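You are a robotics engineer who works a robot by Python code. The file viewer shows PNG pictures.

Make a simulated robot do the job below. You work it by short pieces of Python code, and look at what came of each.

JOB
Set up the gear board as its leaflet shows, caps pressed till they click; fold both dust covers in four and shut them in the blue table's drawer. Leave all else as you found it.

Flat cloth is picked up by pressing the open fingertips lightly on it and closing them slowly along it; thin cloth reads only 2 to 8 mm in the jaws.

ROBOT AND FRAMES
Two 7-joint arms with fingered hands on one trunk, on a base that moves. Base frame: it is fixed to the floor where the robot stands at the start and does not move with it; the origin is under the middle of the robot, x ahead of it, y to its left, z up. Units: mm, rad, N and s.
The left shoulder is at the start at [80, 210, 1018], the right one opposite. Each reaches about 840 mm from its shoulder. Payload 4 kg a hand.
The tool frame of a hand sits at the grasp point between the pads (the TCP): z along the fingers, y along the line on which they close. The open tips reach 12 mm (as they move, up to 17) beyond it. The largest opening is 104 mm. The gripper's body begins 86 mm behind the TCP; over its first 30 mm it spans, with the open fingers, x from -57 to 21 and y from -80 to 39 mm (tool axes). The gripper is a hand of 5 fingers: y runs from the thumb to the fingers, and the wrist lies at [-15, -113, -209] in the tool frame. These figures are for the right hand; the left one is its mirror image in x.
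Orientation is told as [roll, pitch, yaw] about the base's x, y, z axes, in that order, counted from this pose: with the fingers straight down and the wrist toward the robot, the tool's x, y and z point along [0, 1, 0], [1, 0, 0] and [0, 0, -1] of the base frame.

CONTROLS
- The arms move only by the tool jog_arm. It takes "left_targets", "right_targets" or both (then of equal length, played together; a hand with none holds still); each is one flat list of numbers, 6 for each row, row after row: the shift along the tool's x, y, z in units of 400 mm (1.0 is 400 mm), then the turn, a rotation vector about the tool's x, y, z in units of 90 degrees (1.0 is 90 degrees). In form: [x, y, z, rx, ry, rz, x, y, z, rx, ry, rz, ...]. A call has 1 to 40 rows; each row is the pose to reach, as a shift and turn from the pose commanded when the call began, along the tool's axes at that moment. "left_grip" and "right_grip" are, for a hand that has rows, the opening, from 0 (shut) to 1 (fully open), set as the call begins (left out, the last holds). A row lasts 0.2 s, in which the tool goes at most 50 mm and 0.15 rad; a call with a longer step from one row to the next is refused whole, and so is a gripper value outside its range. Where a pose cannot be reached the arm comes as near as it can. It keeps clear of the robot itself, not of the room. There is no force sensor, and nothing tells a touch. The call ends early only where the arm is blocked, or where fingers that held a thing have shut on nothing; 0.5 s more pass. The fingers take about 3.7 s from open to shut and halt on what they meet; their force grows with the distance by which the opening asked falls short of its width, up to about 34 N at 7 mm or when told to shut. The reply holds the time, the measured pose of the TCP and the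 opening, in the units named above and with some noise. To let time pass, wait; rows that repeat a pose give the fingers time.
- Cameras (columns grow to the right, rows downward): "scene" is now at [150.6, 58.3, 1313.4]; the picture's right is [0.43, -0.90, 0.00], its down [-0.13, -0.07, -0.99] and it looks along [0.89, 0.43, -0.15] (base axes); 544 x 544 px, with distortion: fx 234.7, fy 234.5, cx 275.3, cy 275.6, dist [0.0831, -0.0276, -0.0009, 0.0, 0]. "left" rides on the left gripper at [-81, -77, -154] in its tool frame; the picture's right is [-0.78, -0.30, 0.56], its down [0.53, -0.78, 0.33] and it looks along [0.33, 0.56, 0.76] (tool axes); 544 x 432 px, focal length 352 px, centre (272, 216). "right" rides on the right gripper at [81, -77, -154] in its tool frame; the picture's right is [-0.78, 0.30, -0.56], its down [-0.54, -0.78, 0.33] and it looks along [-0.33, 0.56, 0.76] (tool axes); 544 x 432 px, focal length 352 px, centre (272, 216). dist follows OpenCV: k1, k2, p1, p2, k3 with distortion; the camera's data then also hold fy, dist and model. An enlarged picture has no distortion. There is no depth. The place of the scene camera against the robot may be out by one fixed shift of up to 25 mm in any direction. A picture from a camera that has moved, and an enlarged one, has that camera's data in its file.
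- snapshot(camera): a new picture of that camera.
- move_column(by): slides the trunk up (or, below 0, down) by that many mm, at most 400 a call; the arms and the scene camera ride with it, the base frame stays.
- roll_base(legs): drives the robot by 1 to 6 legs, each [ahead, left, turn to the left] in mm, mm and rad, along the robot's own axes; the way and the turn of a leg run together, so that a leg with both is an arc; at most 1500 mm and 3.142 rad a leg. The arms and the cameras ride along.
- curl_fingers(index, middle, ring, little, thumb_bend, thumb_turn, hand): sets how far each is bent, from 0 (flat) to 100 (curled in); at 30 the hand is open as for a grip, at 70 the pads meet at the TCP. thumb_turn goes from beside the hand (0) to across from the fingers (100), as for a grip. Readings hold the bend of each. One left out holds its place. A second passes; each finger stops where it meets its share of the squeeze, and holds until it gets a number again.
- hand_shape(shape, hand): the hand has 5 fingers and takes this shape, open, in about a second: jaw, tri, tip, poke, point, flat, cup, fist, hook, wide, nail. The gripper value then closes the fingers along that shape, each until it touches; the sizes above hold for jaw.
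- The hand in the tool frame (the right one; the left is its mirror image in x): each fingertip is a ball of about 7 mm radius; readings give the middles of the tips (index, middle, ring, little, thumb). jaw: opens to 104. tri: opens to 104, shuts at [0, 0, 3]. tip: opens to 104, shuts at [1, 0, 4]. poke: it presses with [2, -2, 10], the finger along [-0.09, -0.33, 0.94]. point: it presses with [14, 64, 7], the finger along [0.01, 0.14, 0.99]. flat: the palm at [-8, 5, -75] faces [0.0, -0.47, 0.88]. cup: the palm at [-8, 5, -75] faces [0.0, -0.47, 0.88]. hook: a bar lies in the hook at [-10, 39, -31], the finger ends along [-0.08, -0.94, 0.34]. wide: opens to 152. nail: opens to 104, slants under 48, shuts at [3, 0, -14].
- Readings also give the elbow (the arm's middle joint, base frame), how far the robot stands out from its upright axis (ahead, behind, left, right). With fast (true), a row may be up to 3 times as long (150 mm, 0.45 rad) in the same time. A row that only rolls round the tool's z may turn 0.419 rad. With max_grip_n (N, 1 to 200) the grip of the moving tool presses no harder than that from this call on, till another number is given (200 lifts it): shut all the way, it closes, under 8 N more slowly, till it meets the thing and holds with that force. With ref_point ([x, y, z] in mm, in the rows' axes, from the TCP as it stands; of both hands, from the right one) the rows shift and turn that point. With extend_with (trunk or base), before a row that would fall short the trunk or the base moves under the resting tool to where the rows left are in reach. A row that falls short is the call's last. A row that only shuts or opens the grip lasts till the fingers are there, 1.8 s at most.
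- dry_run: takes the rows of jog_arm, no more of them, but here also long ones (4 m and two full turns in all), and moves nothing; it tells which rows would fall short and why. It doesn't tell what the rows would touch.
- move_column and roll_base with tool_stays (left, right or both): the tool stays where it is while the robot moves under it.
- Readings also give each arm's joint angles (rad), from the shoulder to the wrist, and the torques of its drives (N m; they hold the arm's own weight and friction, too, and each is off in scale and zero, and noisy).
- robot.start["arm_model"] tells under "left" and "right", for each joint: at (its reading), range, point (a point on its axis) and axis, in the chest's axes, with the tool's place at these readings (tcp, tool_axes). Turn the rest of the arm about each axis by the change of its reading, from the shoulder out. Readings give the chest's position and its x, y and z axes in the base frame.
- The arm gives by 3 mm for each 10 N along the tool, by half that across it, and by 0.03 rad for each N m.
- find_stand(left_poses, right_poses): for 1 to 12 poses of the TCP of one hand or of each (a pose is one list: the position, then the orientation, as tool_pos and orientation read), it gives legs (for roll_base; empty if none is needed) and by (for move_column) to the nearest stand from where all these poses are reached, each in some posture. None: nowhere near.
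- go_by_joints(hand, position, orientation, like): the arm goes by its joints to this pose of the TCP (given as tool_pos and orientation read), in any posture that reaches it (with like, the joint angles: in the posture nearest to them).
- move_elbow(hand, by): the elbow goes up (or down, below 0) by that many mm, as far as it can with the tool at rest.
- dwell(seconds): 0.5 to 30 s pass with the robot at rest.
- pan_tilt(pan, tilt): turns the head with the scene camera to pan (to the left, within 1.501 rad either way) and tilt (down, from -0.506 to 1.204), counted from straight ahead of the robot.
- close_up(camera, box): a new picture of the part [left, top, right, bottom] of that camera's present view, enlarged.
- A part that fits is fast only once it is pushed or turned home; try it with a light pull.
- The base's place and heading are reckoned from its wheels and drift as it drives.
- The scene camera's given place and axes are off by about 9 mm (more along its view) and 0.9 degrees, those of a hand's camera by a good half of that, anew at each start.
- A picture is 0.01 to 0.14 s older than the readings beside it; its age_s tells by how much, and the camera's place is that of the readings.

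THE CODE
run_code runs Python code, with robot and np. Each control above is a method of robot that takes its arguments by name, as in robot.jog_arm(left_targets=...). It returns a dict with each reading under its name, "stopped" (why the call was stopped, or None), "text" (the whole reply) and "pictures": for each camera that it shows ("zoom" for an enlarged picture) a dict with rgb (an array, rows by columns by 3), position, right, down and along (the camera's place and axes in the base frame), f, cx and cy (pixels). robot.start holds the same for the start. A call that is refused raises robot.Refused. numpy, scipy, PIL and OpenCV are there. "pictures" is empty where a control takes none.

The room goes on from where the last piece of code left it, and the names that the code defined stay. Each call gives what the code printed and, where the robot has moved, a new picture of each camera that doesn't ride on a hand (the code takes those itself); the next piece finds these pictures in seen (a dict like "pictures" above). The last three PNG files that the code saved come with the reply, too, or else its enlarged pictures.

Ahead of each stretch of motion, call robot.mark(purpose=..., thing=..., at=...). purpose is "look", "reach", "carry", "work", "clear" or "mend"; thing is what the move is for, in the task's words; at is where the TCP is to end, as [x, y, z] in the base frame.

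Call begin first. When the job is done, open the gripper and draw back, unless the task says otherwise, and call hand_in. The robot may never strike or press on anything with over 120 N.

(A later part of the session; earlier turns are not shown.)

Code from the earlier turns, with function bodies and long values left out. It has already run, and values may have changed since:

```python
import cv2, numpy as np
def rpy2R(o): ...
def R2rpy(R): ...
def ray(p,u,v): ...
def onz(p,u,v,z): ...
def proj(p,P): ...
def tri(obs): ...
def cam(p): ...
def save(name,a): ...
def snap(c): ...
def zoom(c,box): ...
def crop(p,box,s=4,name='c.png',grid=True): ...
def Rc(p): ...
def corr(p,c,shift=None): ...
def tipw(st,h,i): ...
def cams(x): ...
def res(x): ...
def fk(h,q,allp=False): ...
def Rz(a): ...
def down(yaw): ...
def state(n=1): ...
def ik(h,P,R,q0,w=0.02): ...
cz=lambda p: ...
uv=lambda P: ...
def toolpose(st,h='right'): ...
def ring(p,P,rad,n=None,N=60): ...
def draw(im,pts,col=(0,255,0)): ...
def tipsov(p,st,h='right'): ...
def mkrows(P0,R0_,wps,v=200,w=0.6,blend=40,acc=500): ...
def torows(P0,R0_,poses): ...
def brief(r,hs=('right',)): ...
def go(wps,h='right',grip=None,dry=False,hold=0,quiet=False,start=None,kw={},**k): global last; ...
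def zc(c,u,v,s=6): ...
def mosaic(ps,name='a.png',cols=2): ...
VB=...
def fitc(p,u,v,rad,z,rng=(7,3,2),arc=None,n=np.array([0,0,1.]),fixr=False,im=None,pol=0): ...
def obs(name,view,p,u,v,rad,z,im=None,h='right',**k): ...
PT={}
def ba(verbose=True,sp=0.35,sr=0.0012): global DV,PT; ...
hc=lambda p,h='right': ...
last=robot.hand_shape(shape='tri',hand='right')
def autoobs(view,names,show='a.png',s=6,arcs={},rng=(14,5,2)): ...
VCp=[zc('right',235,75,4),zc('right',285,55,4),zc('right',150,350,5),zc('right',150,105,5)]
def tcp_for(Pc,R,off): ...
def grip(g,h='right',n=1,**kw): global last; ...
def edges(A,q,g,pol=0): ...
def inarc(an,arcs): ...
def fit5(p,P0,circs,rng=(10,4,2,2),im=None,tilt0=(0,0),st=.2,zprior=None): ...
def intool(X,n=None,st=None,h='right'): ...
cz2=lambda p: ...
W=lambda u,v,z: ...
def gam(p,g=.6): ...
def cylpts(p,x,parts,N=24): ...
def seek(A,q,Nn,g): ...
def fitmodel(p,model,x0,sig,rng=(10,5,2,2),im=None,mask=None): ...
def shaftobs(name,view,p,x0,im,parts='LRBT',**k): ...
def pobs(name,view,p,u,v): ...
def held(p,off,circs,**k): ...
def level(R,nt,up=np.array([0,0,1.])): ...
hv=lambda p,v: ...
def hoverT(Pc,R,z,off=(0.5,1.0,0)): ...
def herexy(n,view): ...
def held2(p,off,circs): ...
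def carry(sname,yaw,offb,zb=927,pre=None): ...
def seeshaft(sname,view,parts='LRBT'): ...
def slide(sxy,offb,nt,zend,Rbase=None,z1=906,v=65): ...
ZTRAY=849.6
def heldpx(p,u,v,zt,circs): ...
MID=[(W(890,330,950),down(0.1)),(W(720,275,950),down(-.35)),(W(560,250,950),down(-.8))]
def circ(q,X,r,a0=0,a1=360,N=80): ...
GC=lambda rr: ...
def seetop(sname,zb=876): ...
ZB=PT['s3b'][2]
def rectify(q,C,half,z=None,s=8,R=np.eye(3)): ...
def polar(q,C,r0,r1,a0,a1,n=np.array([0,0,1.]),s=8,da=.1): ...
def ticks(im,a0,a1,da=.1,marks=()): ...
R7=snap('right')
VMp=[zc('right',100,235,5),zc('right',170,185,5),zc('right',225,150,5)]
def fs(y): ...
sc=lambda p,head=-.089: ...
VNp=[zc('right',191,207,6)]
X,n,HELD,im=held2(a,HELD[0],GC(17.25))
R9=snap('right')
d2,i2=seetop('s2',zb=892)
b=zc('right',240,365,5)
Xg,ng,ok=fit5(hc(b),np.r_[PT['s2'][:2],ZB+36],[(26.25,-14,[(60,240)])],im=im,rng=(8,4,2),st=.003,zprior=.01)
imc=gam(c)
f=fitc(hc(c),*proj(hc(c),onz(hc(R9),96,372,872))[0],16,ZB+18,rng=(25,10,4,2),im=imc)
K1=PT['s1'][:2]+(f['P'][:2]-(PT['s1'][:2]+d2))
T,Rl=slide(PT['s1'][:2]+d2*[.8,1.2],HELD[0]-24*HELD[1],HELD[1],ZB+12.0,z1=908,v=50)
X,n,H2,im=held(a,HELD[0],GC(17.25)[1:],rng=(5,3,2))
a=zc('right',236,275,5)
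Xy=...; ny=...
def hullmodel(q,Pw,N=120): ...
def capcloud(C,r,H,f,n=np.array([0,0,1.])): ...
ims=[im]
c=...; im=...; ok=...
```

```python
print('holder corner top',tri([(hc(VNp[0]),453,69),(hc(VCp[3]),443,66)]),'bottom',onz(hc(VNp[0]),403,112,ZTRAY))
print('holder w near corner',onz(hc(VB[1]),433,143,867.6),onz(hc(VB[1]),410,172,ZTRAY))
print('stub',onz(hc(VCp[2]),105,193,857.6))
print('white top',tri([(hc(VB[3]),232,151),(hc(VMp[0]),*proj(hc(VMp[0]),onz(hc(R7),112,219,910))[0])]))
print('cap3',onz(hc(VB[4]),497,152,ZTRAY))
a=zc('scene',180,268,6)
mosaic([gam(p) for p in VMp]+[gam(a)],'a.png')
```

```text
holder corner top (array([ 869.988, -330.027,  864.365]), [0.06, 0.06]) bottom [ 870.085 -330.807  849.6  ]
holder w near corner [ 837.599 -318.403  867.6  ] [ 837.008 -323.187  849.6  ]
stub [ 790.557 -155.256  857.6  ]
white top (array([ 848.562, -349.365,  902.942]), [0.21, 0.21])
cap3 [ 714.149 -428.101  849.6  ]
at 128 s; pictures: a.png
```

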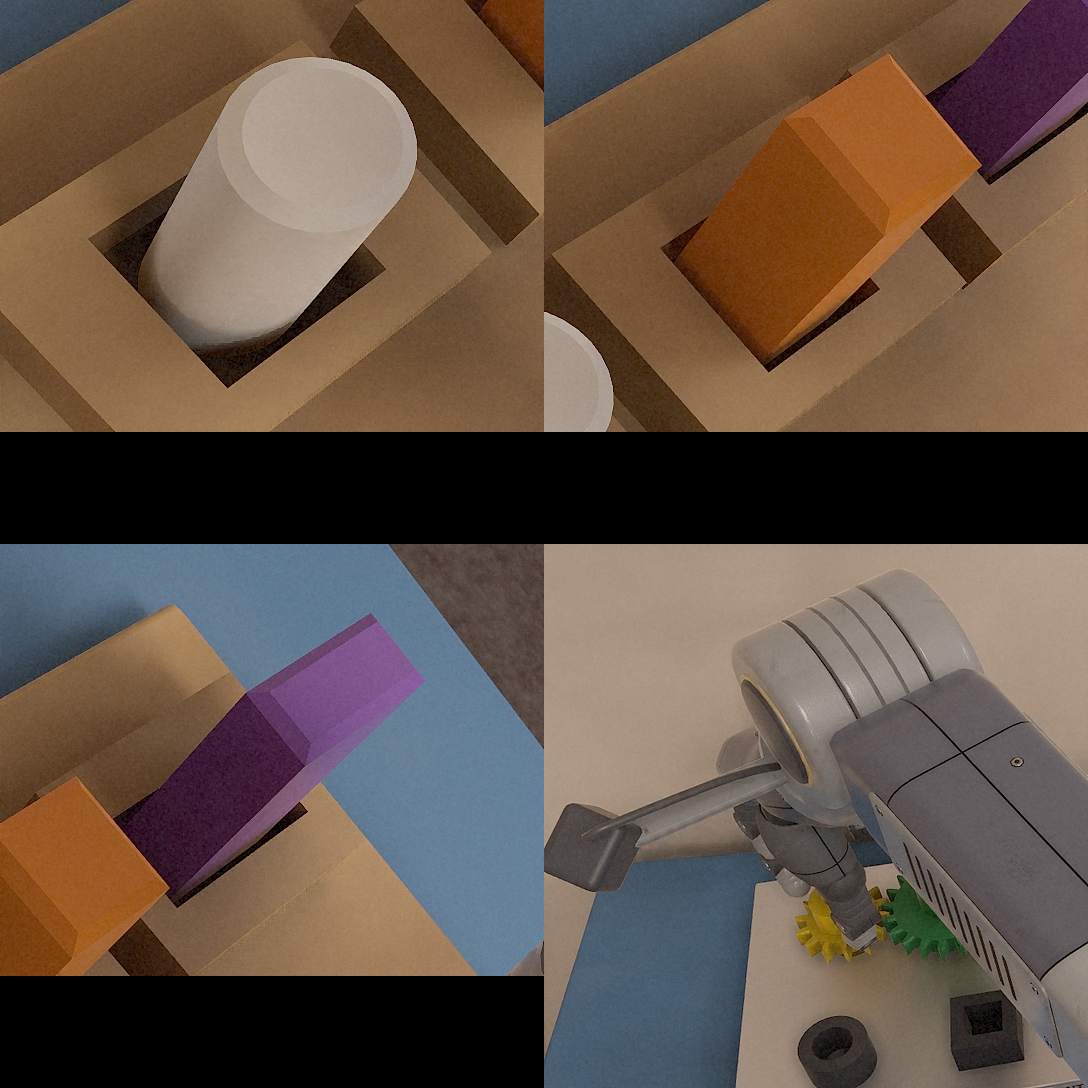

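```python
CAPS={'c1':np.array([771.1,-161.4]),'c2':np.array([872.8,-301.]),'c3':np.array([714.,-428.])}
Rg=down(-1.2)
robot.mark(purpose='reach',thing='first cap',at=list(hoverT(CAPS['c1'],Rg,863)))
P,R=toolpose(last)
go([(P+[0,0,55],R)]+MID+[(hoverT(CAPS['c1'],Rg,945),Rg),(hoverT(CAPS['c1'],Rg,905),Rg)],v=235,w=.68,blend=30,grip=.3)
def seecap(c,rng=(25,10,5,2,2)):
    base=snap('right');p=zc('right',*proj(hc(base),[c[0],c[1],857])[0],6);q=hc(p);im=gam(p)
    x,ok=fitmodel(q,lambda x:hullmodel(q,capcloud([x[0],x[1],ZTRAY],9.5,15,2)),c,[20,20],im=im,rng=rng);print('cap',x,ok);return x,im
Pc,im=seecap(CAPS['c1'])
Z10=zc('scene',210,293,6);mosaic([im,gam(Z10)],'a.png')
```

```text
right pos [769.5, -160.2, 903.2] ori [0.005, 0.003, -1.199] w 31.7 elbow [789.0, 180.0, 949.9] stopped None t 133.6
cap [ 770.801 -161.08 ] 1.0
at 134 s; pictures: scene, a.png
```

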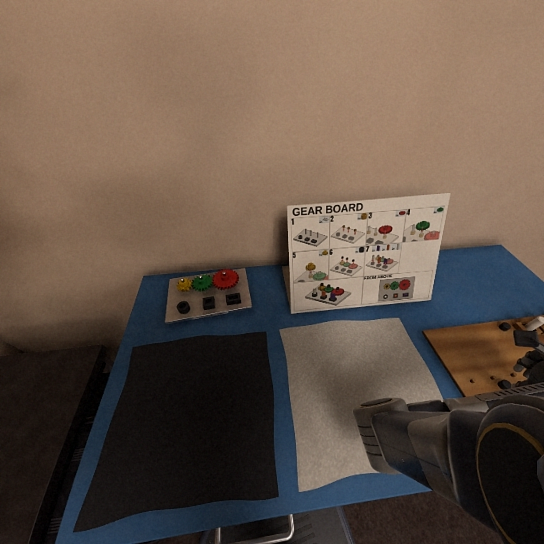

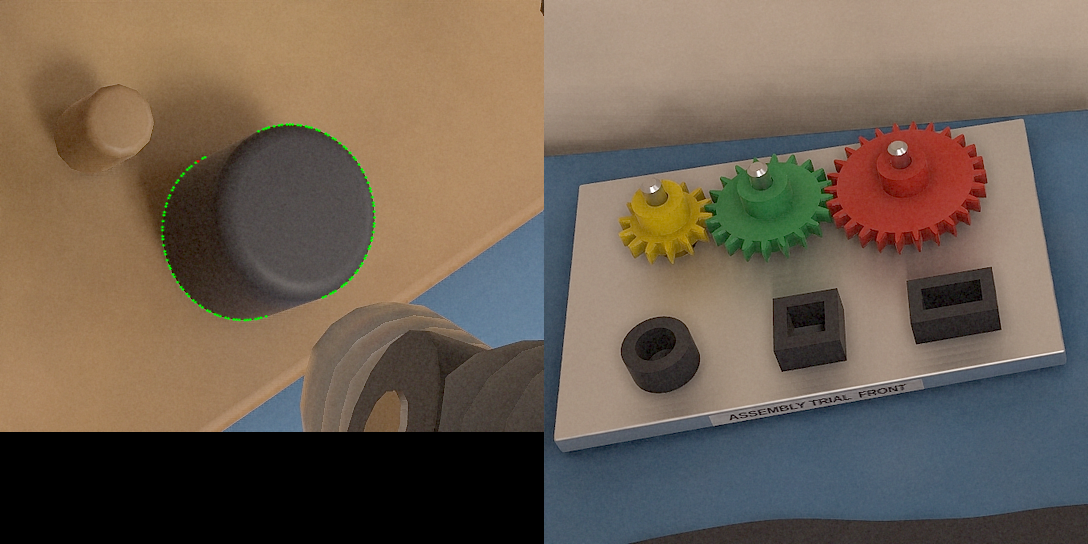

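```python
go([(hoverT(Pc,Rg,880,(.9,1.,0)),Rg),(hoverT(Pc,Rg,862.8,(.9,1.,0)),Rg)],v=90,acc=300,blend=5)
assert abs(last['right_tool_pos'][2]-862.8)<1.8
b=zc('right',255,275,6)
grip(0,max_grip_n=6)
a=zc('right',255,275,6);mosaic([gam(b),gam(a)],'a.png')
```

```text
right pos [769.6, -160.7, 862.7] ori [-0.002, -0.003, -1.199] w 31.7 elbow [751.0, 209.0, 942.0] stopped None t 134.9
right pos [769.7, -160.2, 862.8] ori [-0.002, -0.003, -1.199] w 9.0 elbow [750.0, 209.0, 942.0] stopped None t 136.6
[[8.4, 10.3, 4.7], [-9.0, 12.8, 4.5], [-25.0, -6.5, -60.7], [-35.9, -8.2, -64.9], [0.2, -15.2, 2.9]]
at 137 s; pictures: scene, a.png
```

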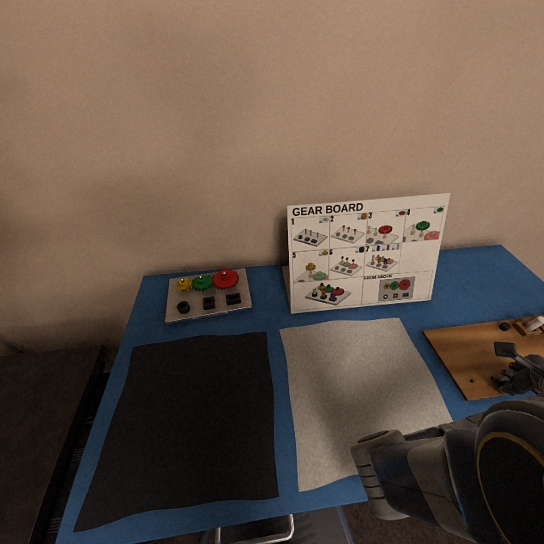

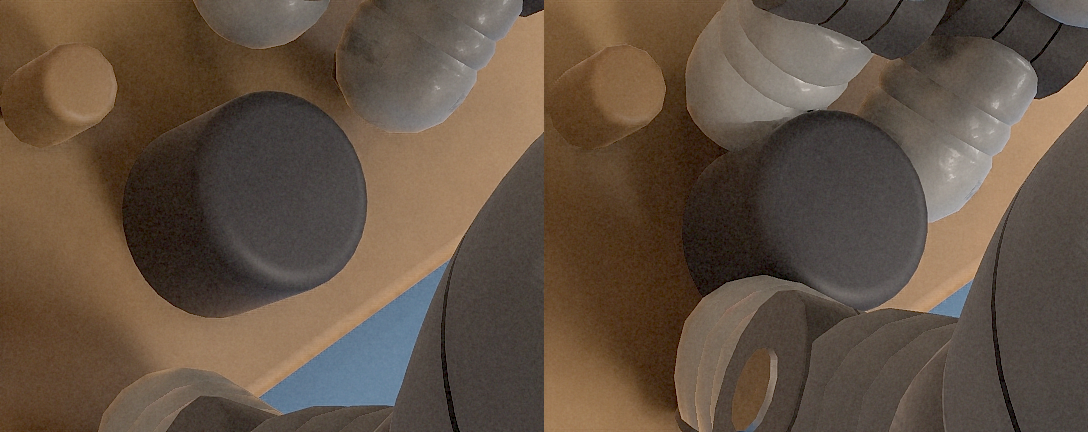

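```python
def heldcap(p,off,nt=None,arcs=[(150,225),(255,62)],rng=(20,10,5,2,2),zs=3):
    P,R=toolpose(last);q=hc(p);im=gam(p);X0=P+R@np.array(off);n0=np.array([0,0,1.]) if nt is None else R@nt
    N=180;an=np.linspace(0,360,N,endpoint=False);m=inarc(an,arcs)
    nn=lambda x:np.r_[x[3],x[4],np.sqrt(1-x[3]**2-x[4]**2)]
    mod=lambda x:hullmodel(q,capcloud(x[:3],9.5,15,2,nn(x)),N)
    x,ok=fitmodel(q,mod,np.r_[X0,n0[:2]],[20,20,.02,.002,.002],rng=rng[:3],mask=lambda q:m)
    x,ok=fitmodel(q,mod,x,[20,20,zs,.2,.2],im=im,rng=rng[2:],mask=lambda q:m)
    o=intool(x[:3],nn(x));print('cap bottom',x[:3],'axis',nn(x),'in tool',o,ok);return x[:3],nn(x),o,im
X,n,HELD,im0=heldcap(a,[0,0,13.2])
robot.mark(purpose='carry',thing='first cap',at=[1295,350,905])
P,R=toolpose(last);Rb=down(.24);T=np.r_[PT['s3'][:2],932]-Rb@HELD[0]
go([(P+[0,0,85],R)]+MID[::-1]+[(T+[-50,-15,5],Rb),(T,Rb)],v=240,w=.68,blend=40)
d3,i1=seetop('s3',zb=892)
a=zc('right',255,275,6);X,n,HELD,im=heldcap(a,*HELD);mosaic([im0,i1,im],'a.png',3);print(last['right_fingertips'])
```

```text
cap bottom [ 769.171 -160.566  850.673] axis [0.036 0.019 0.999] in tool (array([-0.602,  0.112, 12.129]), array([ 0.039, -0.002, -0.999])) 0.97
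right pos [1296.3, 348.8, 942.8] ori [0.007, 0.005, 0.237] w 10.3 elbow [914.0, 284.0, 1030.0] stopped None t 142.0
s3 [1294.929  350.017  900.556  892.       4.988] 0.85 shift [ 0.349 -0.298]
cap bottom [1296.882  349.104  930.522] axis [0.015 0.048 0.999] in tool (array([ 0.073,  0.698, 12.276]), array([ 0.05 ,  0.021, -0.999])) 0.96
[[8.4, 10.3, 4.7], [-9.3, 12.2, 4.3], [-24.2, -3.5, -65.8], [-36.9, -5.0, -71.4], [0.2, -15.2, 2.9]]
at 142 s; pictures: scene, a.png
```

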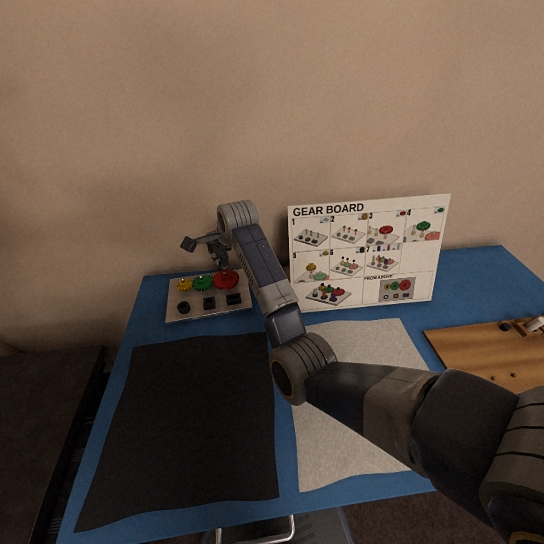

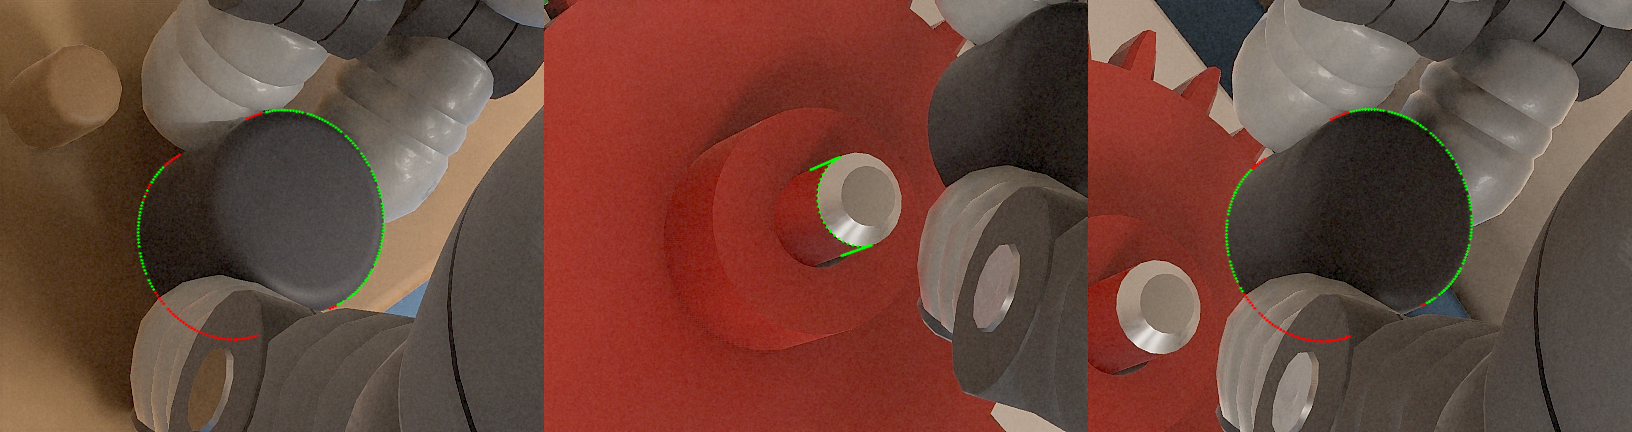

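```python
T,Rl=slide(PT['s3'][:2]+d3,HELD[0],HELD[1],895.5,z1=907,v=40)
a=zc('right',255,275,6);X,n,H2,im=heldcap(a,*HELD,rng=(10,6,4,2,2));mosaic([gam(a),im],'a.png');print(last['right_fingertips'])
```

```text
right pos [1294.1, 349.3, 908.3] ori [0.047, -0.021, 0.237] w 10.6 elbow [899.0, 279.0, 1015.0] stopped None t 143.5
aim [1294.159  349.119  907.739] [ 0.05  -0.021  0.237] [-0.25, 12.35, -1.59, 6.03, 0.19, 0.87, 0.1]
cap bottom [1295.079  350.141  896.416] axis [-0.016  0.008  1.   ] in tool (array([ 0.027,  0.9  , 11.92 ]), array([ 0.059,  0.007, -0.998])) 0.99
[[8.4, 10.3, 4.7], [-9.3, 12.2, 4.3], [-24.2, -3.5, -65.8], [-36.9, -5.0, -71.4], [0.2, -15.2, 2.9]]
at 144 s; pictures: scene, a.png
```

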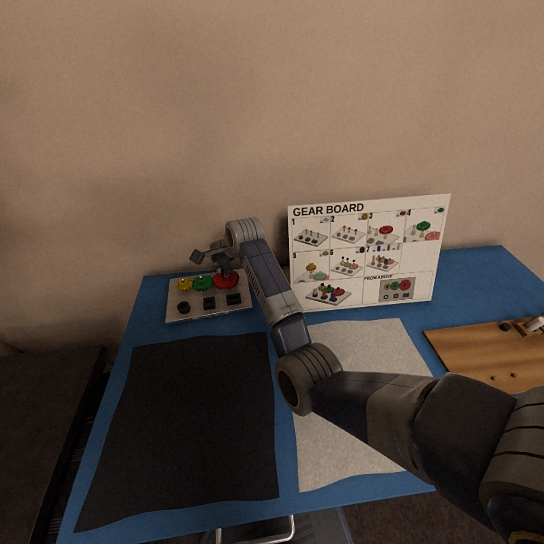

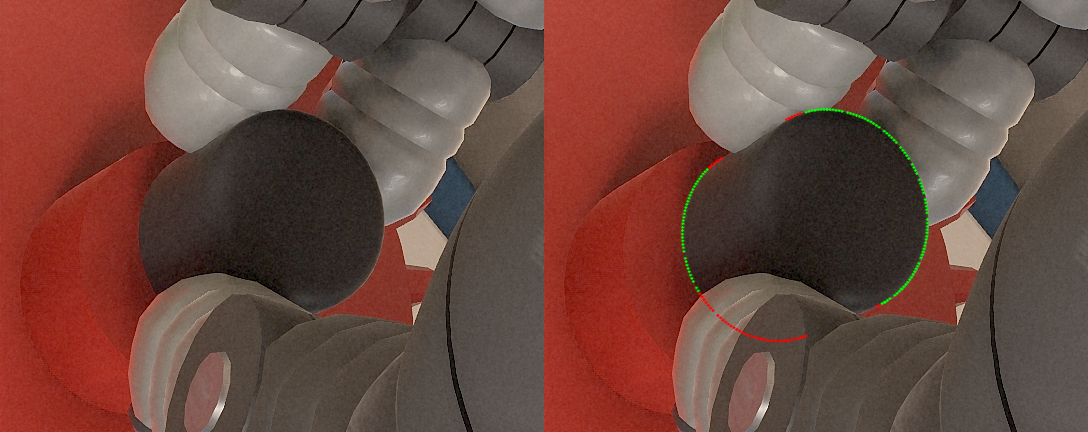

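```python
def jogw(ds,h='right',grip=None,**kw):
    """world shifts from the commanded pose, one per row"""
    global last
    P,R=toolpose(last,h);a={h+'_targets':[float(x) for d in ds for x in np.r_[R.T@np.array(d,float)/400,0,0,0]]}
    if grip is not None: a[h+'_grip']=float(grip)
    last=robot.jog_arm(**a,**kw);brief(last,(h,));print(last[h+'_joint torques']);return last
robot.mark(purpose='work',thing='first cap',at=[1294,349,902])
jogw([(0,0,-z) for z in (0,1,2.5,4,5.5,6.5)],grip=0,max_grip_n=22)
a=zc('right',255,275,6);X,n,H2,im=heldcap(a,*H2,rng=(14,8,4,2,2));mosaic([gam(a),im],'a.png');print(last['right_fingertips'])
```

```text
right pos [1293.9, 349.2, 904.4] ori [0.047, -0.023, 0.237] w 7.9 elbow [899.0, 278.0, 1014.0] stopped None t 144.9
[0.44, 11.25, -1.47, 4.64, -0.12, 0.68, -0.01]
cap bottom [1295.349  349.755  893.934] axis [-0.016  0.028  0.999] in tool (array([-0.295,  1.298, 10.497]), array([ 0.078,  0.014, -0.997])) 0.93
[[8.4, 10.3, 4.7], [-9.4, 11.8, 2.4], [-24.2, -3.5, -65.8], [-37.4, -6.1, -71.3], [-0.3, -13.3, 4.0]]
at 145 s; pictures: scene, a.png
```

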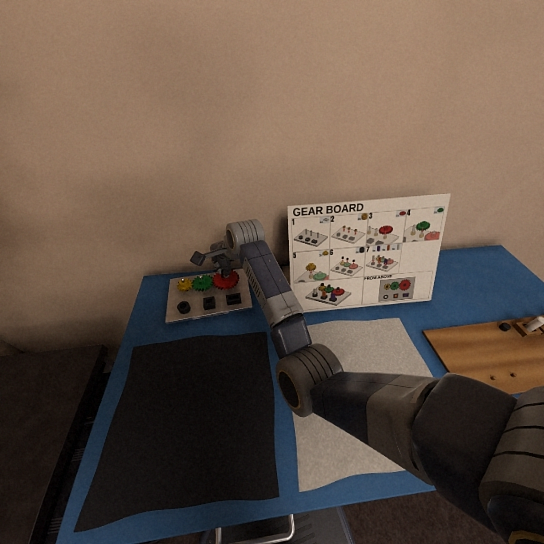

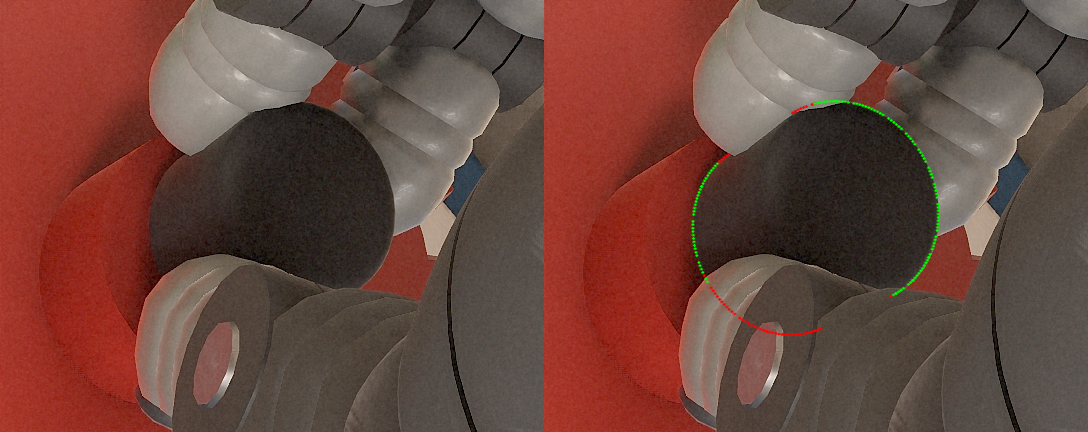

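```python
jogw([(0,0,-z) for z in (1.5,3,4.5)],grip=0,max_grip_n=30)
a=zc('right',255,275,6);X,n,H2,im=heldcap(a,*H2,rng=(14,8,4,2,2),arcs=[(160,225),(285,30)]);mosaic([gam(a),im],'a.png');print(last['right_fingertips'])
```

```text
right pos [1293.2, 350.9, 902.3] ori [0.047, -0.026, 0.239] w 6.8 elbow [898.0, 278.0, 1013.0] stopped None t 145.9
[1.71, 9.0, -0.83, 2.96, -0.67, 0.54, -0.09]
cap bottom [1294.914  350.247  893.249] axis [-0.071  0.025  0.997] in tool (array([-1.466,  1.275,  9.028]), array([ 0.088, -0.037, -0.995])) 0.98
[[8.0, 9.0, 4.1], [-9.8, 11.4, 2.8], [-24.2, -3.5, -65.8], [-37.4, -6.1, -71.3], [-2.5, -12.7, 2.2]]
at 146 s; pictures: scene, a.png
```

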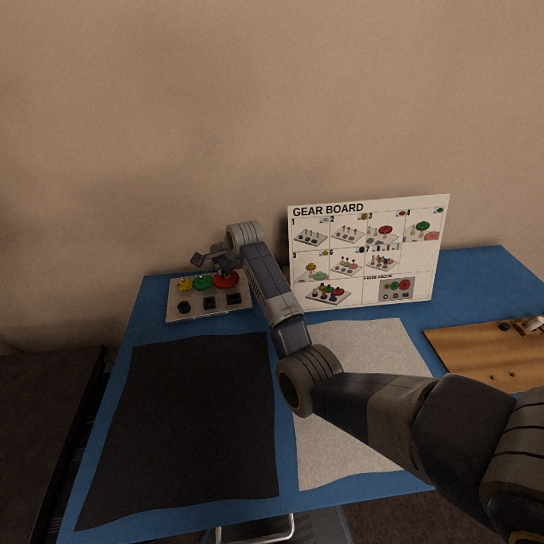

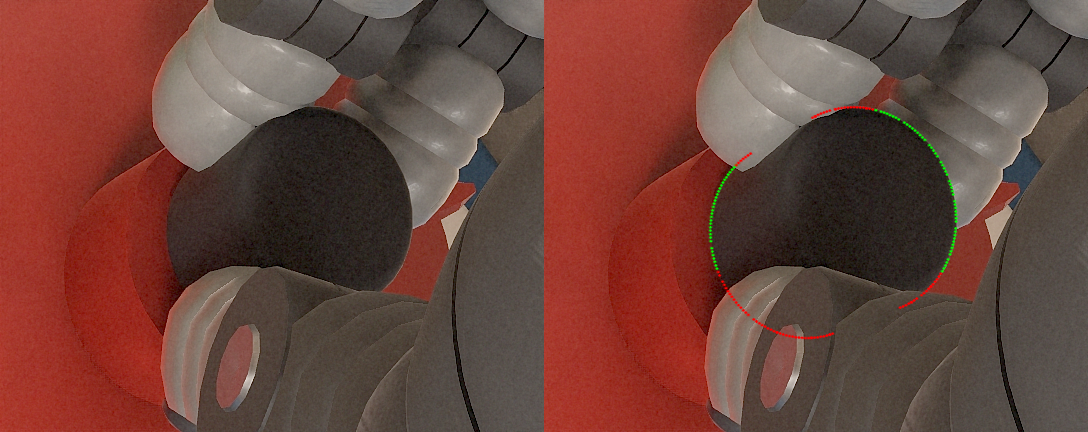

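```python
jogw([(0,0,z) for z in (2,4,5.6,7,8.5)],grip=0,max_grip_n=6)
a=zc('right',255,275,6);X,n,H2,im=heldcap(a,*H2,rng=(14,8,4,2,2),arcs=[(160,225),(285,30)]);mosaic([gam(a),im],'a.png');print(last['right_fingertips'])
```

```text
right pos [1293.1, 350.0, 903.6] ori [0.047, -0.017, 0.239] w 9.9 elbow [898.0, 278.0, 1013.0] stopped None t 147.3
[1.26, 13.95, -1.19, 8.15, -0.3, 1.21, 0.05]
cap bottom [1294.292  350.409  894.824] axis [-0.106  0.046  0.993] in tool (array([-0.298,  1.105,  8.792]), array([ 0.116, -0.075, -0.99 ])) 0.99
[[9.9, 9.5, 3.8], [-8.7, 12.9, 4.2], [-24.2, -3.5, -65.8], [-37.4, -6.1, -71.3], [0.0, -13.5, 2.2]]
at 147 s; pictures: scene, a.png
```

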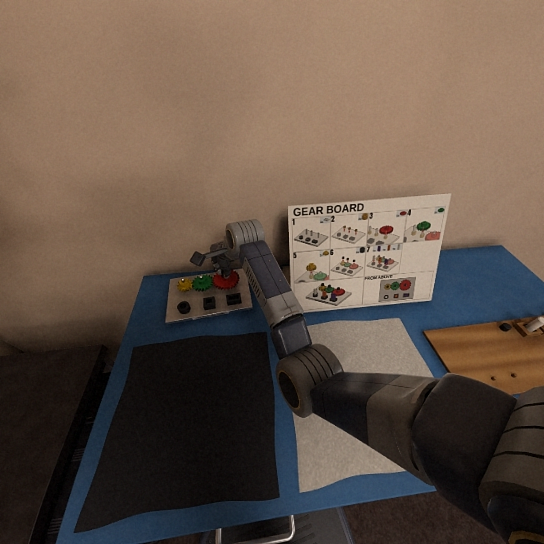

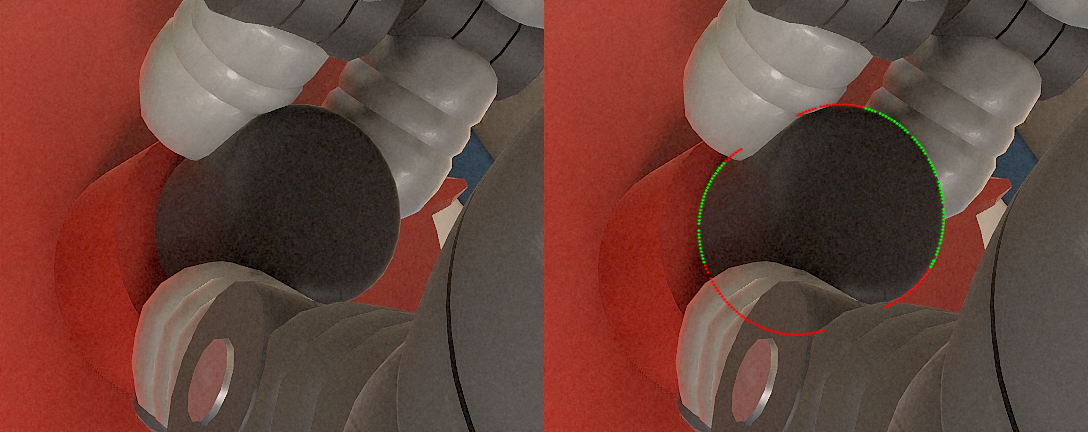

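```python
robot.mark(purpose='clear',thing='first cap',at=[1293,350,945])
grip(.31)
def capheight(sname,arcs=[(150,62)],hubarc=True,z0=892.5,s=6,p=None):
    S=PT[sname]
    if p is None:
        base=snap('right');p=zc('right',*proj(hc(base),[S[0],S[1],893])[0],s)
    q=hc(p);im=gam(p)
    xh,ok=fitmodel(q,lambda x:cylpts(q,[x[0],x[1],ZB+36,ZB+22,12.5],'TB'),S[:2],[20,20],im=im,rng=(14,8,4,2,2))
    N=180;m=inarc(np.linspace(0,360,N,endpoint=False),arcs)
    x,ok2=fitmodel(q,lambda x:hullmodel(q,capcloud([xh[0]+x[0],xh[1]+x[1],x[2]],9.5,15,2),N),[0,0,z0],[.02,.02,20],im=im,rng=(16,8,4,2,2),mask=lambda q:m)
    print(sname,'hub',xh,ok,'cap',x,ok2,'gap over hub',round(x[2]-ZB-36,2));return im
im=capheight('s3');save('a.png',cv2.resize(im,None,fx=2,fy=2))
```

```text
right pos [1293.8, 348.9, 905.5] ori [0.047, -0.021, 0.237] w 31.5 elbow [899.0, 278.0, 1014.0] stopped None t 148.8
[[8.6, 23.0, 3.5], [-9.2, 23.6, 4.1], [-25.4, -7.6, -56.9], [-36.7, -7.5, -62.4], [0.1, -24.4, 2.9]]
s3 hub [1294.231  349.923] 0.95 cap [  1.154  -0.214 891.2  ] 0.97 gap over hub 0.64
at 149 s; pictures: scene, a.png
```

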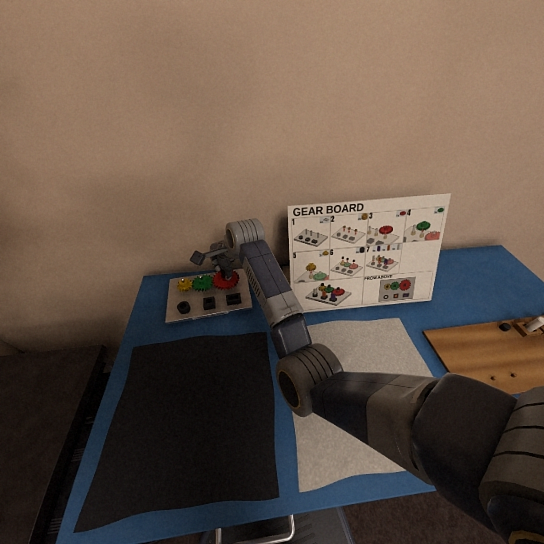

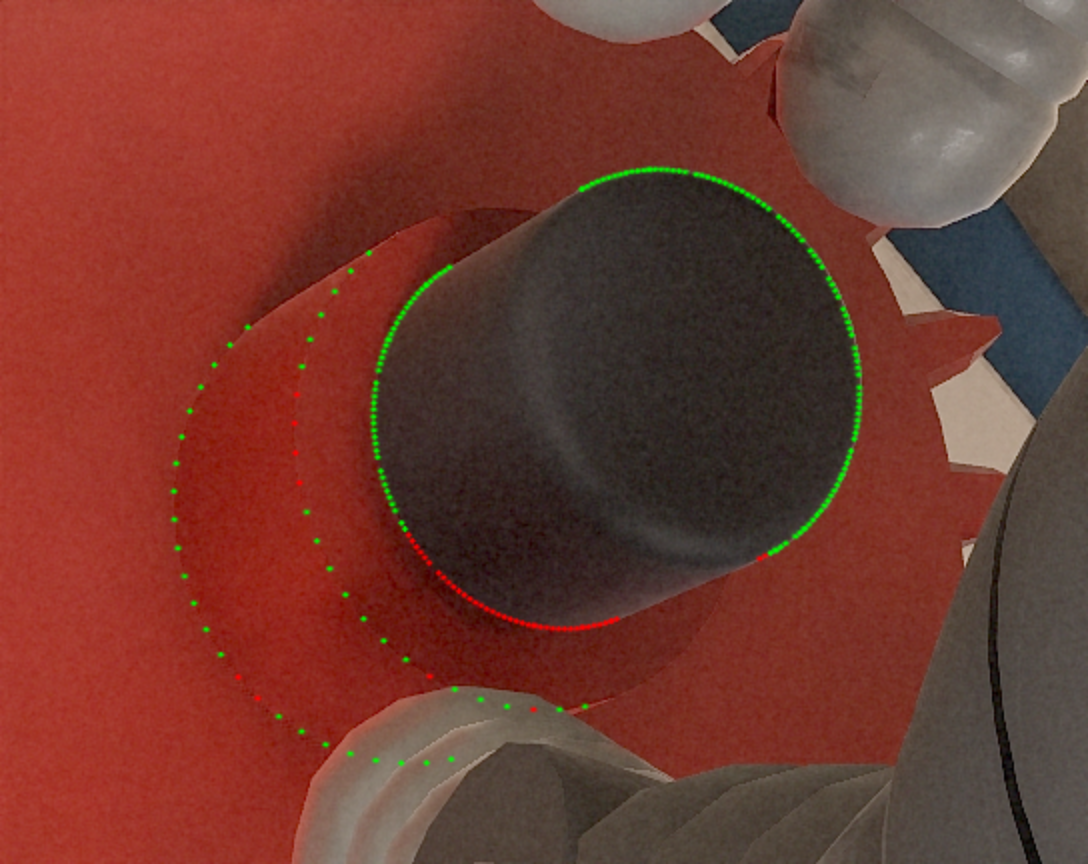

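```python
Rg=down(-.25)
robot.mark(purpose='reach',thing='second cap',at=list(hoverT(CAPS['c2'],Rg,863)))
P,R=toolpose(last)
MID2=[(W(880,330,950),down(0.1)),(W(720,275,950),down(-.25)),(W(560,260,950),down(-.35)),(W(400,265,948),down(-.3))]
wp=[(P+[0,0,42],R)]+MID2+[(hoverT(CAPS['c2'],Rg,945),Rg),(hoverT(CAPS['c2'],Rg,908),Rg)]
print(go(wp+[(hoverT(CAPS['c2'],Rg,863),Rg)],v=235,w=.68,blend=25,dry=True))
go(wp,v=235,w=.68,blend=25,grip=.29)
print(last['right_joint angles'])
Pc,im=seecap(CAPS['c2'])
Z11=zc('scene',210,293,6);R10=snap('right');mosaic([im,gam(Z11),gam(R10),gam(zc('scene',505,310,6))],'a.png')
```

```text
every row is in reach
right fingertips at the last pose, as now bent (base frame): [[896.0, -298.0, 858.0], [892.0, -315.0, 858.0], [859.0, -323.0, 919.0], [856.0, -335.0, 925.0], [848.0, -295.0, 859.0]]
right pos [871.4, -300.4, 906.2] ori [0.0, -0.002, -0.25] w 29.9 elbow [824.0, 0.0, 1051.0] stopped None t 154.5
[1.056, 0.939, 0.764, 0.988, 0.051, -1.669, -1.431]
cap [ 873.001 -299.578] 0.97
at 155 s; pictures: scene, a.png
```

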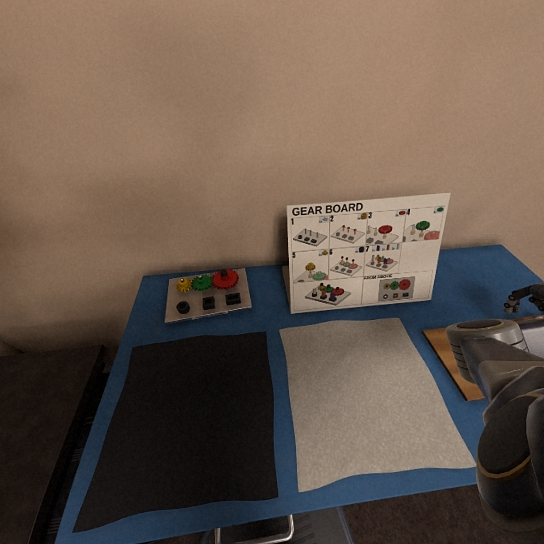

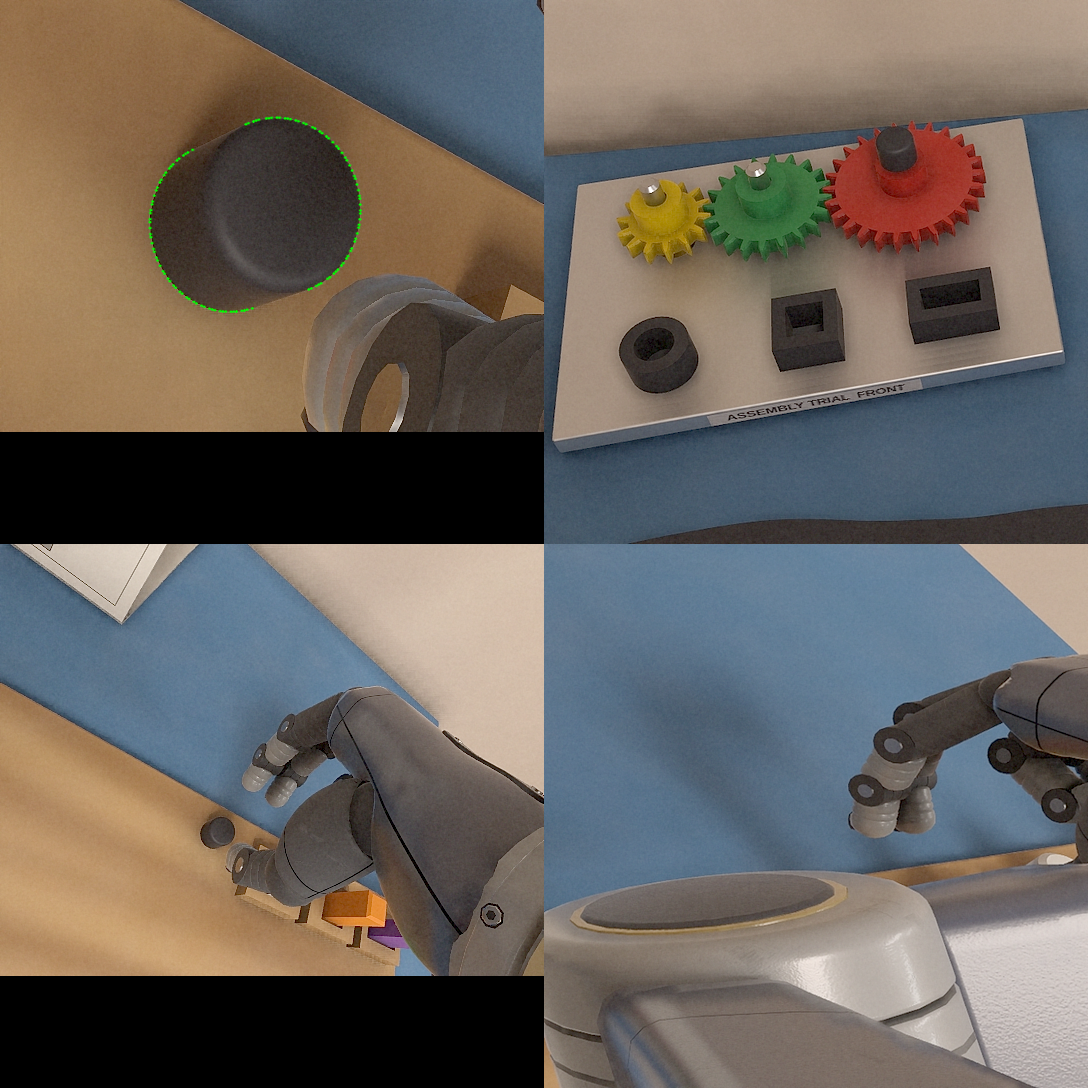

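```python
go([(hoverT(Pc,Rg,882,(1.1,.8,0)),Rg),(hoverT(Pc,Rg,863,(1.1,.8,0)),Rg)],v=80,acc=300,blend=5)
print(last['right_joint torques'],last['right_fingertips'])
assert abs(last['right_tool_pos'][2]-863)<1.8
grip(0,max_grip_n=6)
a=zc('right',255,275,6);X,n,HELD,im0=heldcap(a,[0,0,13],zs=.5);save('a.png',im0)
```

```text
right pos [872.1, -300.5, 863.2] ori [0.002, 0.0, -0.25] w 29.9 elbow [817.0, 6.0, 1041.0] stopped None t 155.8
[-0.13, 12.69, -2.14, 5.24, 0.89, 0.05, 0.07] [[8.5, 21.9, 3.4], [-9.1, 21.1, 4.1], [-24.2, -8.5, -55.2], [-36.0, -9.6, -62.7], [0.8, -22.9, 2.6]]
right pos [872.3, -300.4, 863.5] ori [0.002, 0.0, -0.25] w 10.8 elbow [817.0, 6.0, 1041.0] stopped None t 157.3
[[9.2, 10.6, 3.2], [-8.4, 12.6, 3.8], [-24.5, -7.1, -60.1], [-35.8, -8.7, -65.9], [-0.7, -14.5, 3.0]]
cap bottom [ 873.199 -300.853  850.617] axis [-0.013  0.005  1.   ] in tool (array([-0.242,  0.983, 12.882]), array([ 0.004, -0.013, -1.   ])) 0.96
at 157 s; pictures: scene, a.png
```

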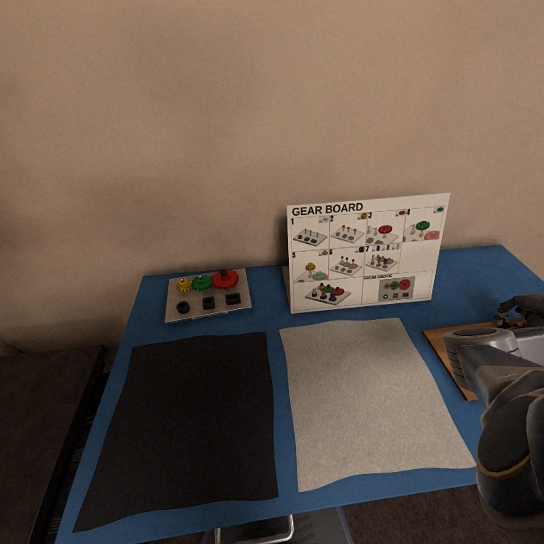

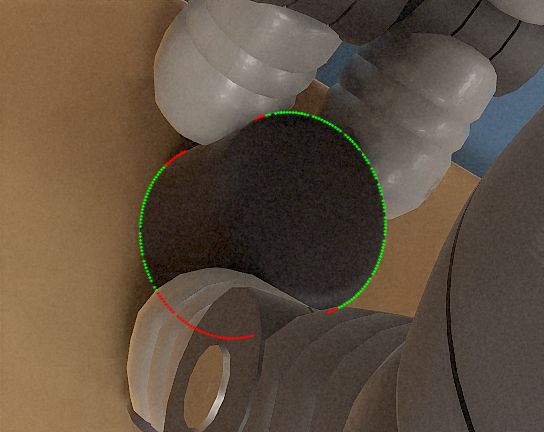

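```python
robot.mark(purpose='carry',thing='second cap',at=[1306,418,905])
P,R=toolpose(last);Rb=down(.33);T=np.r_[PT['s2'][:2],932]-Rb@HELD[0]
go([(P+[0,0,85],R)]+MID2[::-1]+[(T+[-50,-25,5],Rb),(T,Rb)],v=240,w=.68,blend=35)
d2,i1=seetop('s2',zb=892)
a=zc('right',255,275,6);X,n,HELD,im=heldcap(a,*HELD,zs=.7);print(last['right_fingertips'])
i3=capheight('s3',arcs=[(0,359)])
mosaic([i1,im,i3],'a.png',3)
```

```text
right pos [1305.9, 417.7, 943.6] ori [0.0, 0.0, 0.33] w 12.1 elbow [923.0, 310.0, 1051.0] stopped None t 163.2
s2 [1306.403  418.618  900.553  892.       4.986] 0.82 shift [ 0.135 -0.067]
cap bottom [1306.758  417.635  930.898] axis [ 0.012 -0.007  1.   ] in tool (array([-0.34 ,  0.791, 12.702]), array([-0.01 ,  0.009, -1.   ])) 0.9
[[9.0, 9.9, 3.7], [-8.4, 12.6, 3.8], [-25.6, -5.5, -65.9], [-36.4, -6.1, -69.8], [-0.5, -14.6, 3.2]]
s3 hub [1294.393  350.072] 1.0 cap [  0.851  -0.406 891.549] 1.0 gap over hub 0.99
at 163 s; pictures: scene, a.png
```

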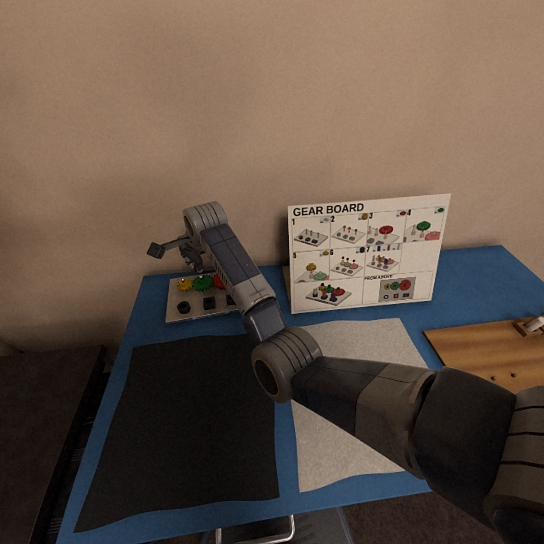

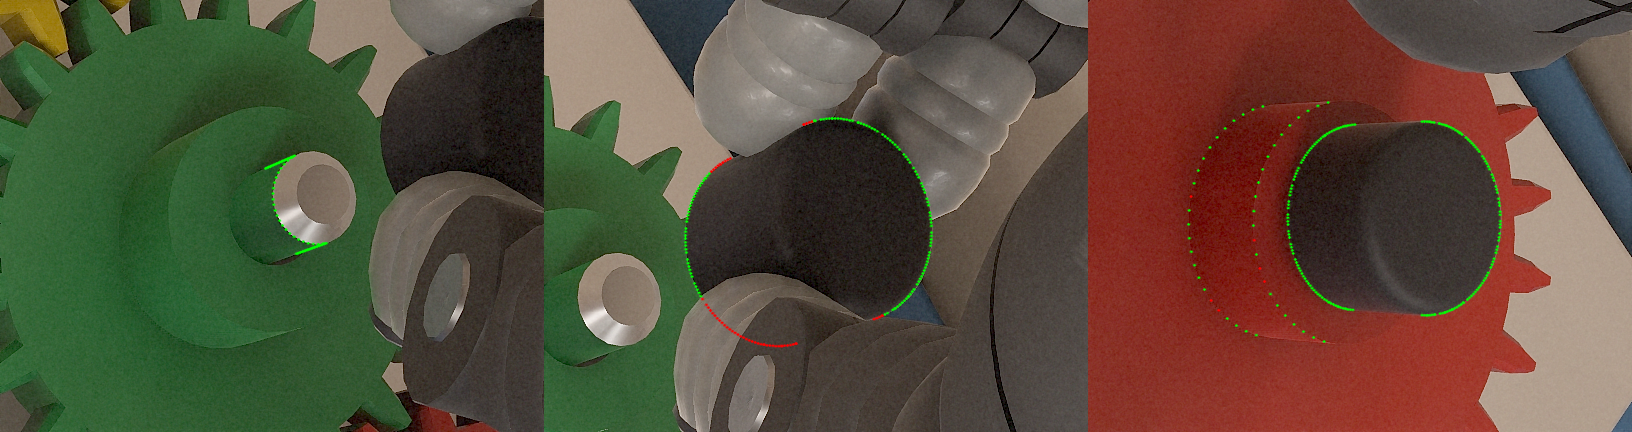

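```python
T,Rl=slide(PT['s2'][:2]+d2,HELD[0],HELD[1],895.5,z1=907,v=45)
z0=last['right_tool_pos'][2];assert abs(z0-T(895.5)[2])<1.5
robot.mark(purpose='work',thing='second cap',at=list(T(892)))
jogw([(0,0,-z) for z in (0,1.5,3.5,6,8.5,10.5)],grip=0,max_grip_n=24)
a=zc('right',255,275,6);print(z0-10.5,last['right_fingertips']);zp=last['right_tool_pos'][2]
up=zp-(z0-10.5)+3
jogw([(0,0,up*k) for k in (.3,.6,.85,1)],grip=0,max_grip_n=6);print('commanded',z0-10.5+up)
b=zc('right',255,275,6);mosaic([gam(a),gam(b)],'a.png')
```

```text
right pos [1305.5, 419.2, 908.0] ori [-0.014, -0.009, 0.33] w 12.1 elbow [914.0, 306.0, 1039.0] stopped None t 164.8
aim [1305.395  418.772  908.19 ] [-0.01  -0.009  0.33 ] [-0.21, 13.23, -1.46, 6.44, 0.21, 0.67, 0.08]
right pos [1304.9, 419.0, 903.6] ori [-0.014, -0.017, 0.33] w 9.0 elbow [912.0, 305.0, 1037.0] stopped None t 166.2
[-0.5, 9.75, -1.33, 2.94, 0.2, 0.53, 0.13]
897.5 [[10.3, 7.6, 4.1], [-10.0, 11.6, 2.9], [-25.6, -4.0, -65.1], [-36.4, -6.1, -69.8], [0.8, -12.2, 2.5]]
right pos [1305.1, 419.3, 906.8] ori [-0.014, -0.011, 0.33] w 9.2 elbow [913.0, 306.0, 1038.0] stopped None t 167.5
[-0.33, 14.44, -1.56, 6.67, 0.17, 0.66, 0.09]
commanded 906.6
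at 167 s; pictures: scene, a.png
```

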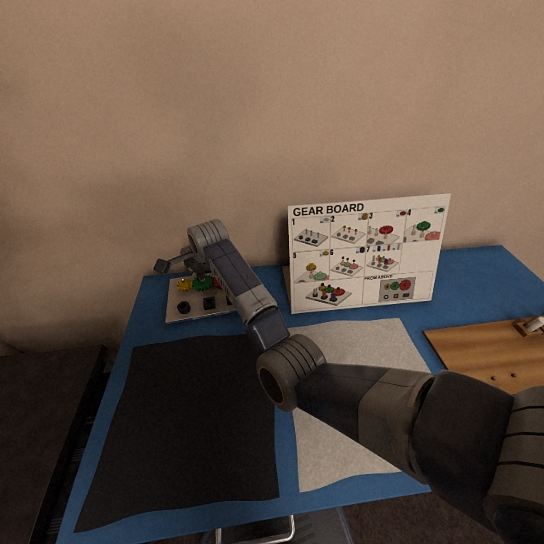

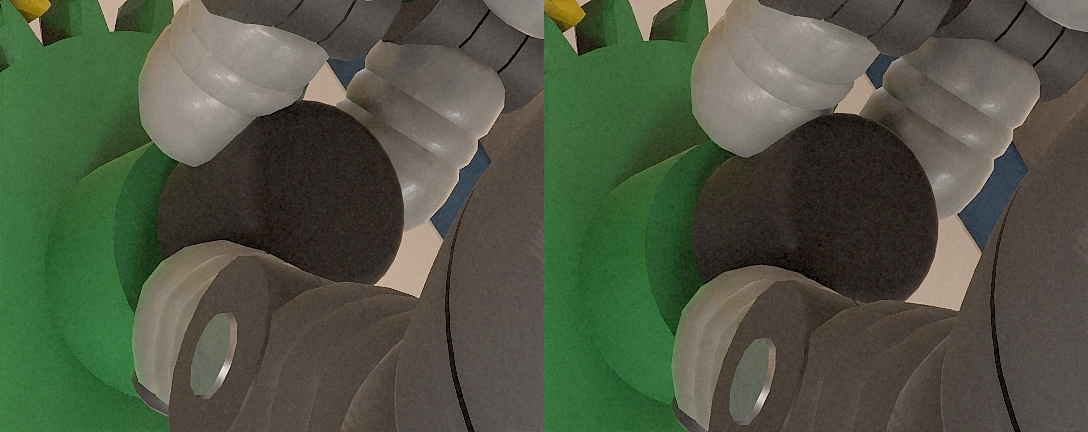

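```python
jogw([(0,0,1.5),(0,0,3)])
b=zc('right',255,275,6);mosaic([gam(b)],'a.png',1)
```

```text
right pos [1304.9, 419.3, 910.3] ori [-0.014, -0.011, 0.33] w 9.9 elbow [914.0, 306.0, 1039.0] stopped None t 168.4
[-0.22, 14.13, -1.67, 6.1, 0.04, 0.65, 0.12]
at 168 s; pictures: scene, a.png
```

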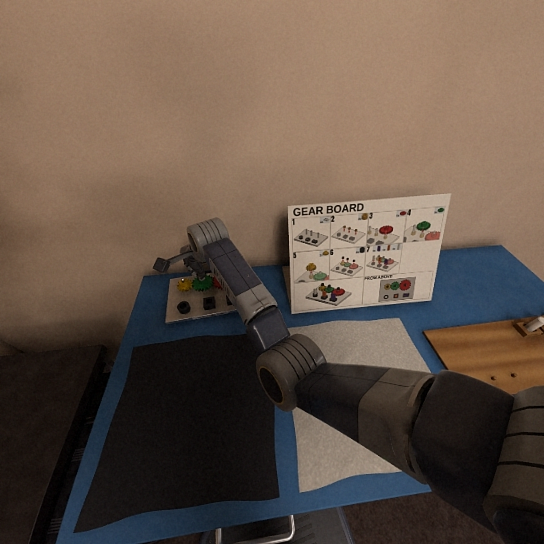

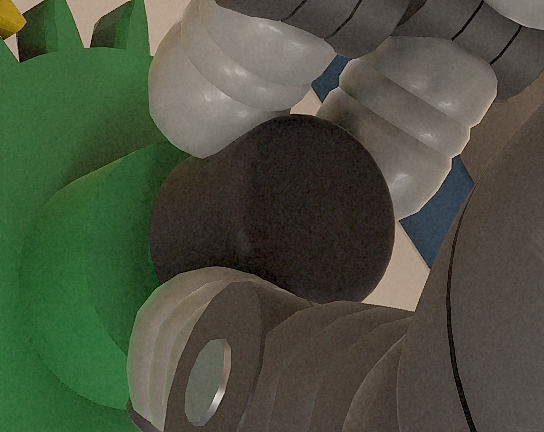

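```python
robot.mark(purpose='work',thing='second cap',at=list(T(893.5)))
jogw([(0,0,z) for z in (3,7,9,7,3,-1,-3.5,-5)])
robot.mark(purpose='clear',thing='second cap',at=[1305,419,945])
grip(.3)
im=capheight('s2');save('b.png',im)
Rg=down(-1.5)
robot.mark(purpose='reach',thing='third cap',at=list(hoverT(CAPS['c3'],Rg,863)))
P,R=toolpose(last)
MID4=MID+[(W(380,180,950),down(-1.25))]
go([(P+[0,0,42],R)]+MID4+[(hoverT(CAPS['c3'],Rg,940)+[0,20,0],Rg),(hoverT(CAPS['c3'],Rg,908),Rg)],v=240,w=.68,blend=25)
Pc,im=seecap(CAPS['c3'],rng=(40,20,10,5,2,2))
R11=snap('right');mosaic([im,gam(R11)],'a.png')
```

```text
right pos [1304.8, 419.4, 905.3] ori [-0.014, -0.011, 0.33] w 9.9 elbow [912.0, 309.0, 1038.0] stopped None t 170.2
[-0.38, 12.65, -1.63, 6.13, 0.17, 0.63, 0.08]
right pos [1304.7, 419.4, 905.0] ori [-0.014, -0.011, 0.33] w 29.9 elbow [912.0, 309.0, 1038.0] stopped None t 171.9
[[9.3, 23.0, 4.0], [-8.7, 22.3, 4.2], [-25.5, -6.2, -56.6], [-37.0, -7.5, -63.4], [0.4, -23.1, 3.2]]
s2 hub [1306.09   418.484] 0.95 cap [  0.183  -0.005 893.482] 0.9 gap over hub 2.92
right pos [712.7, -429.0, 908.2] ori [-0.005, 0.003, -1.497] w 29.9 elbow [796.0, -38.0, 1085.0] stopped None t 177.8
cap [ 713.066 -425.165] 1.0
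at 178 s; pictures: scene, b.png, a.png
```

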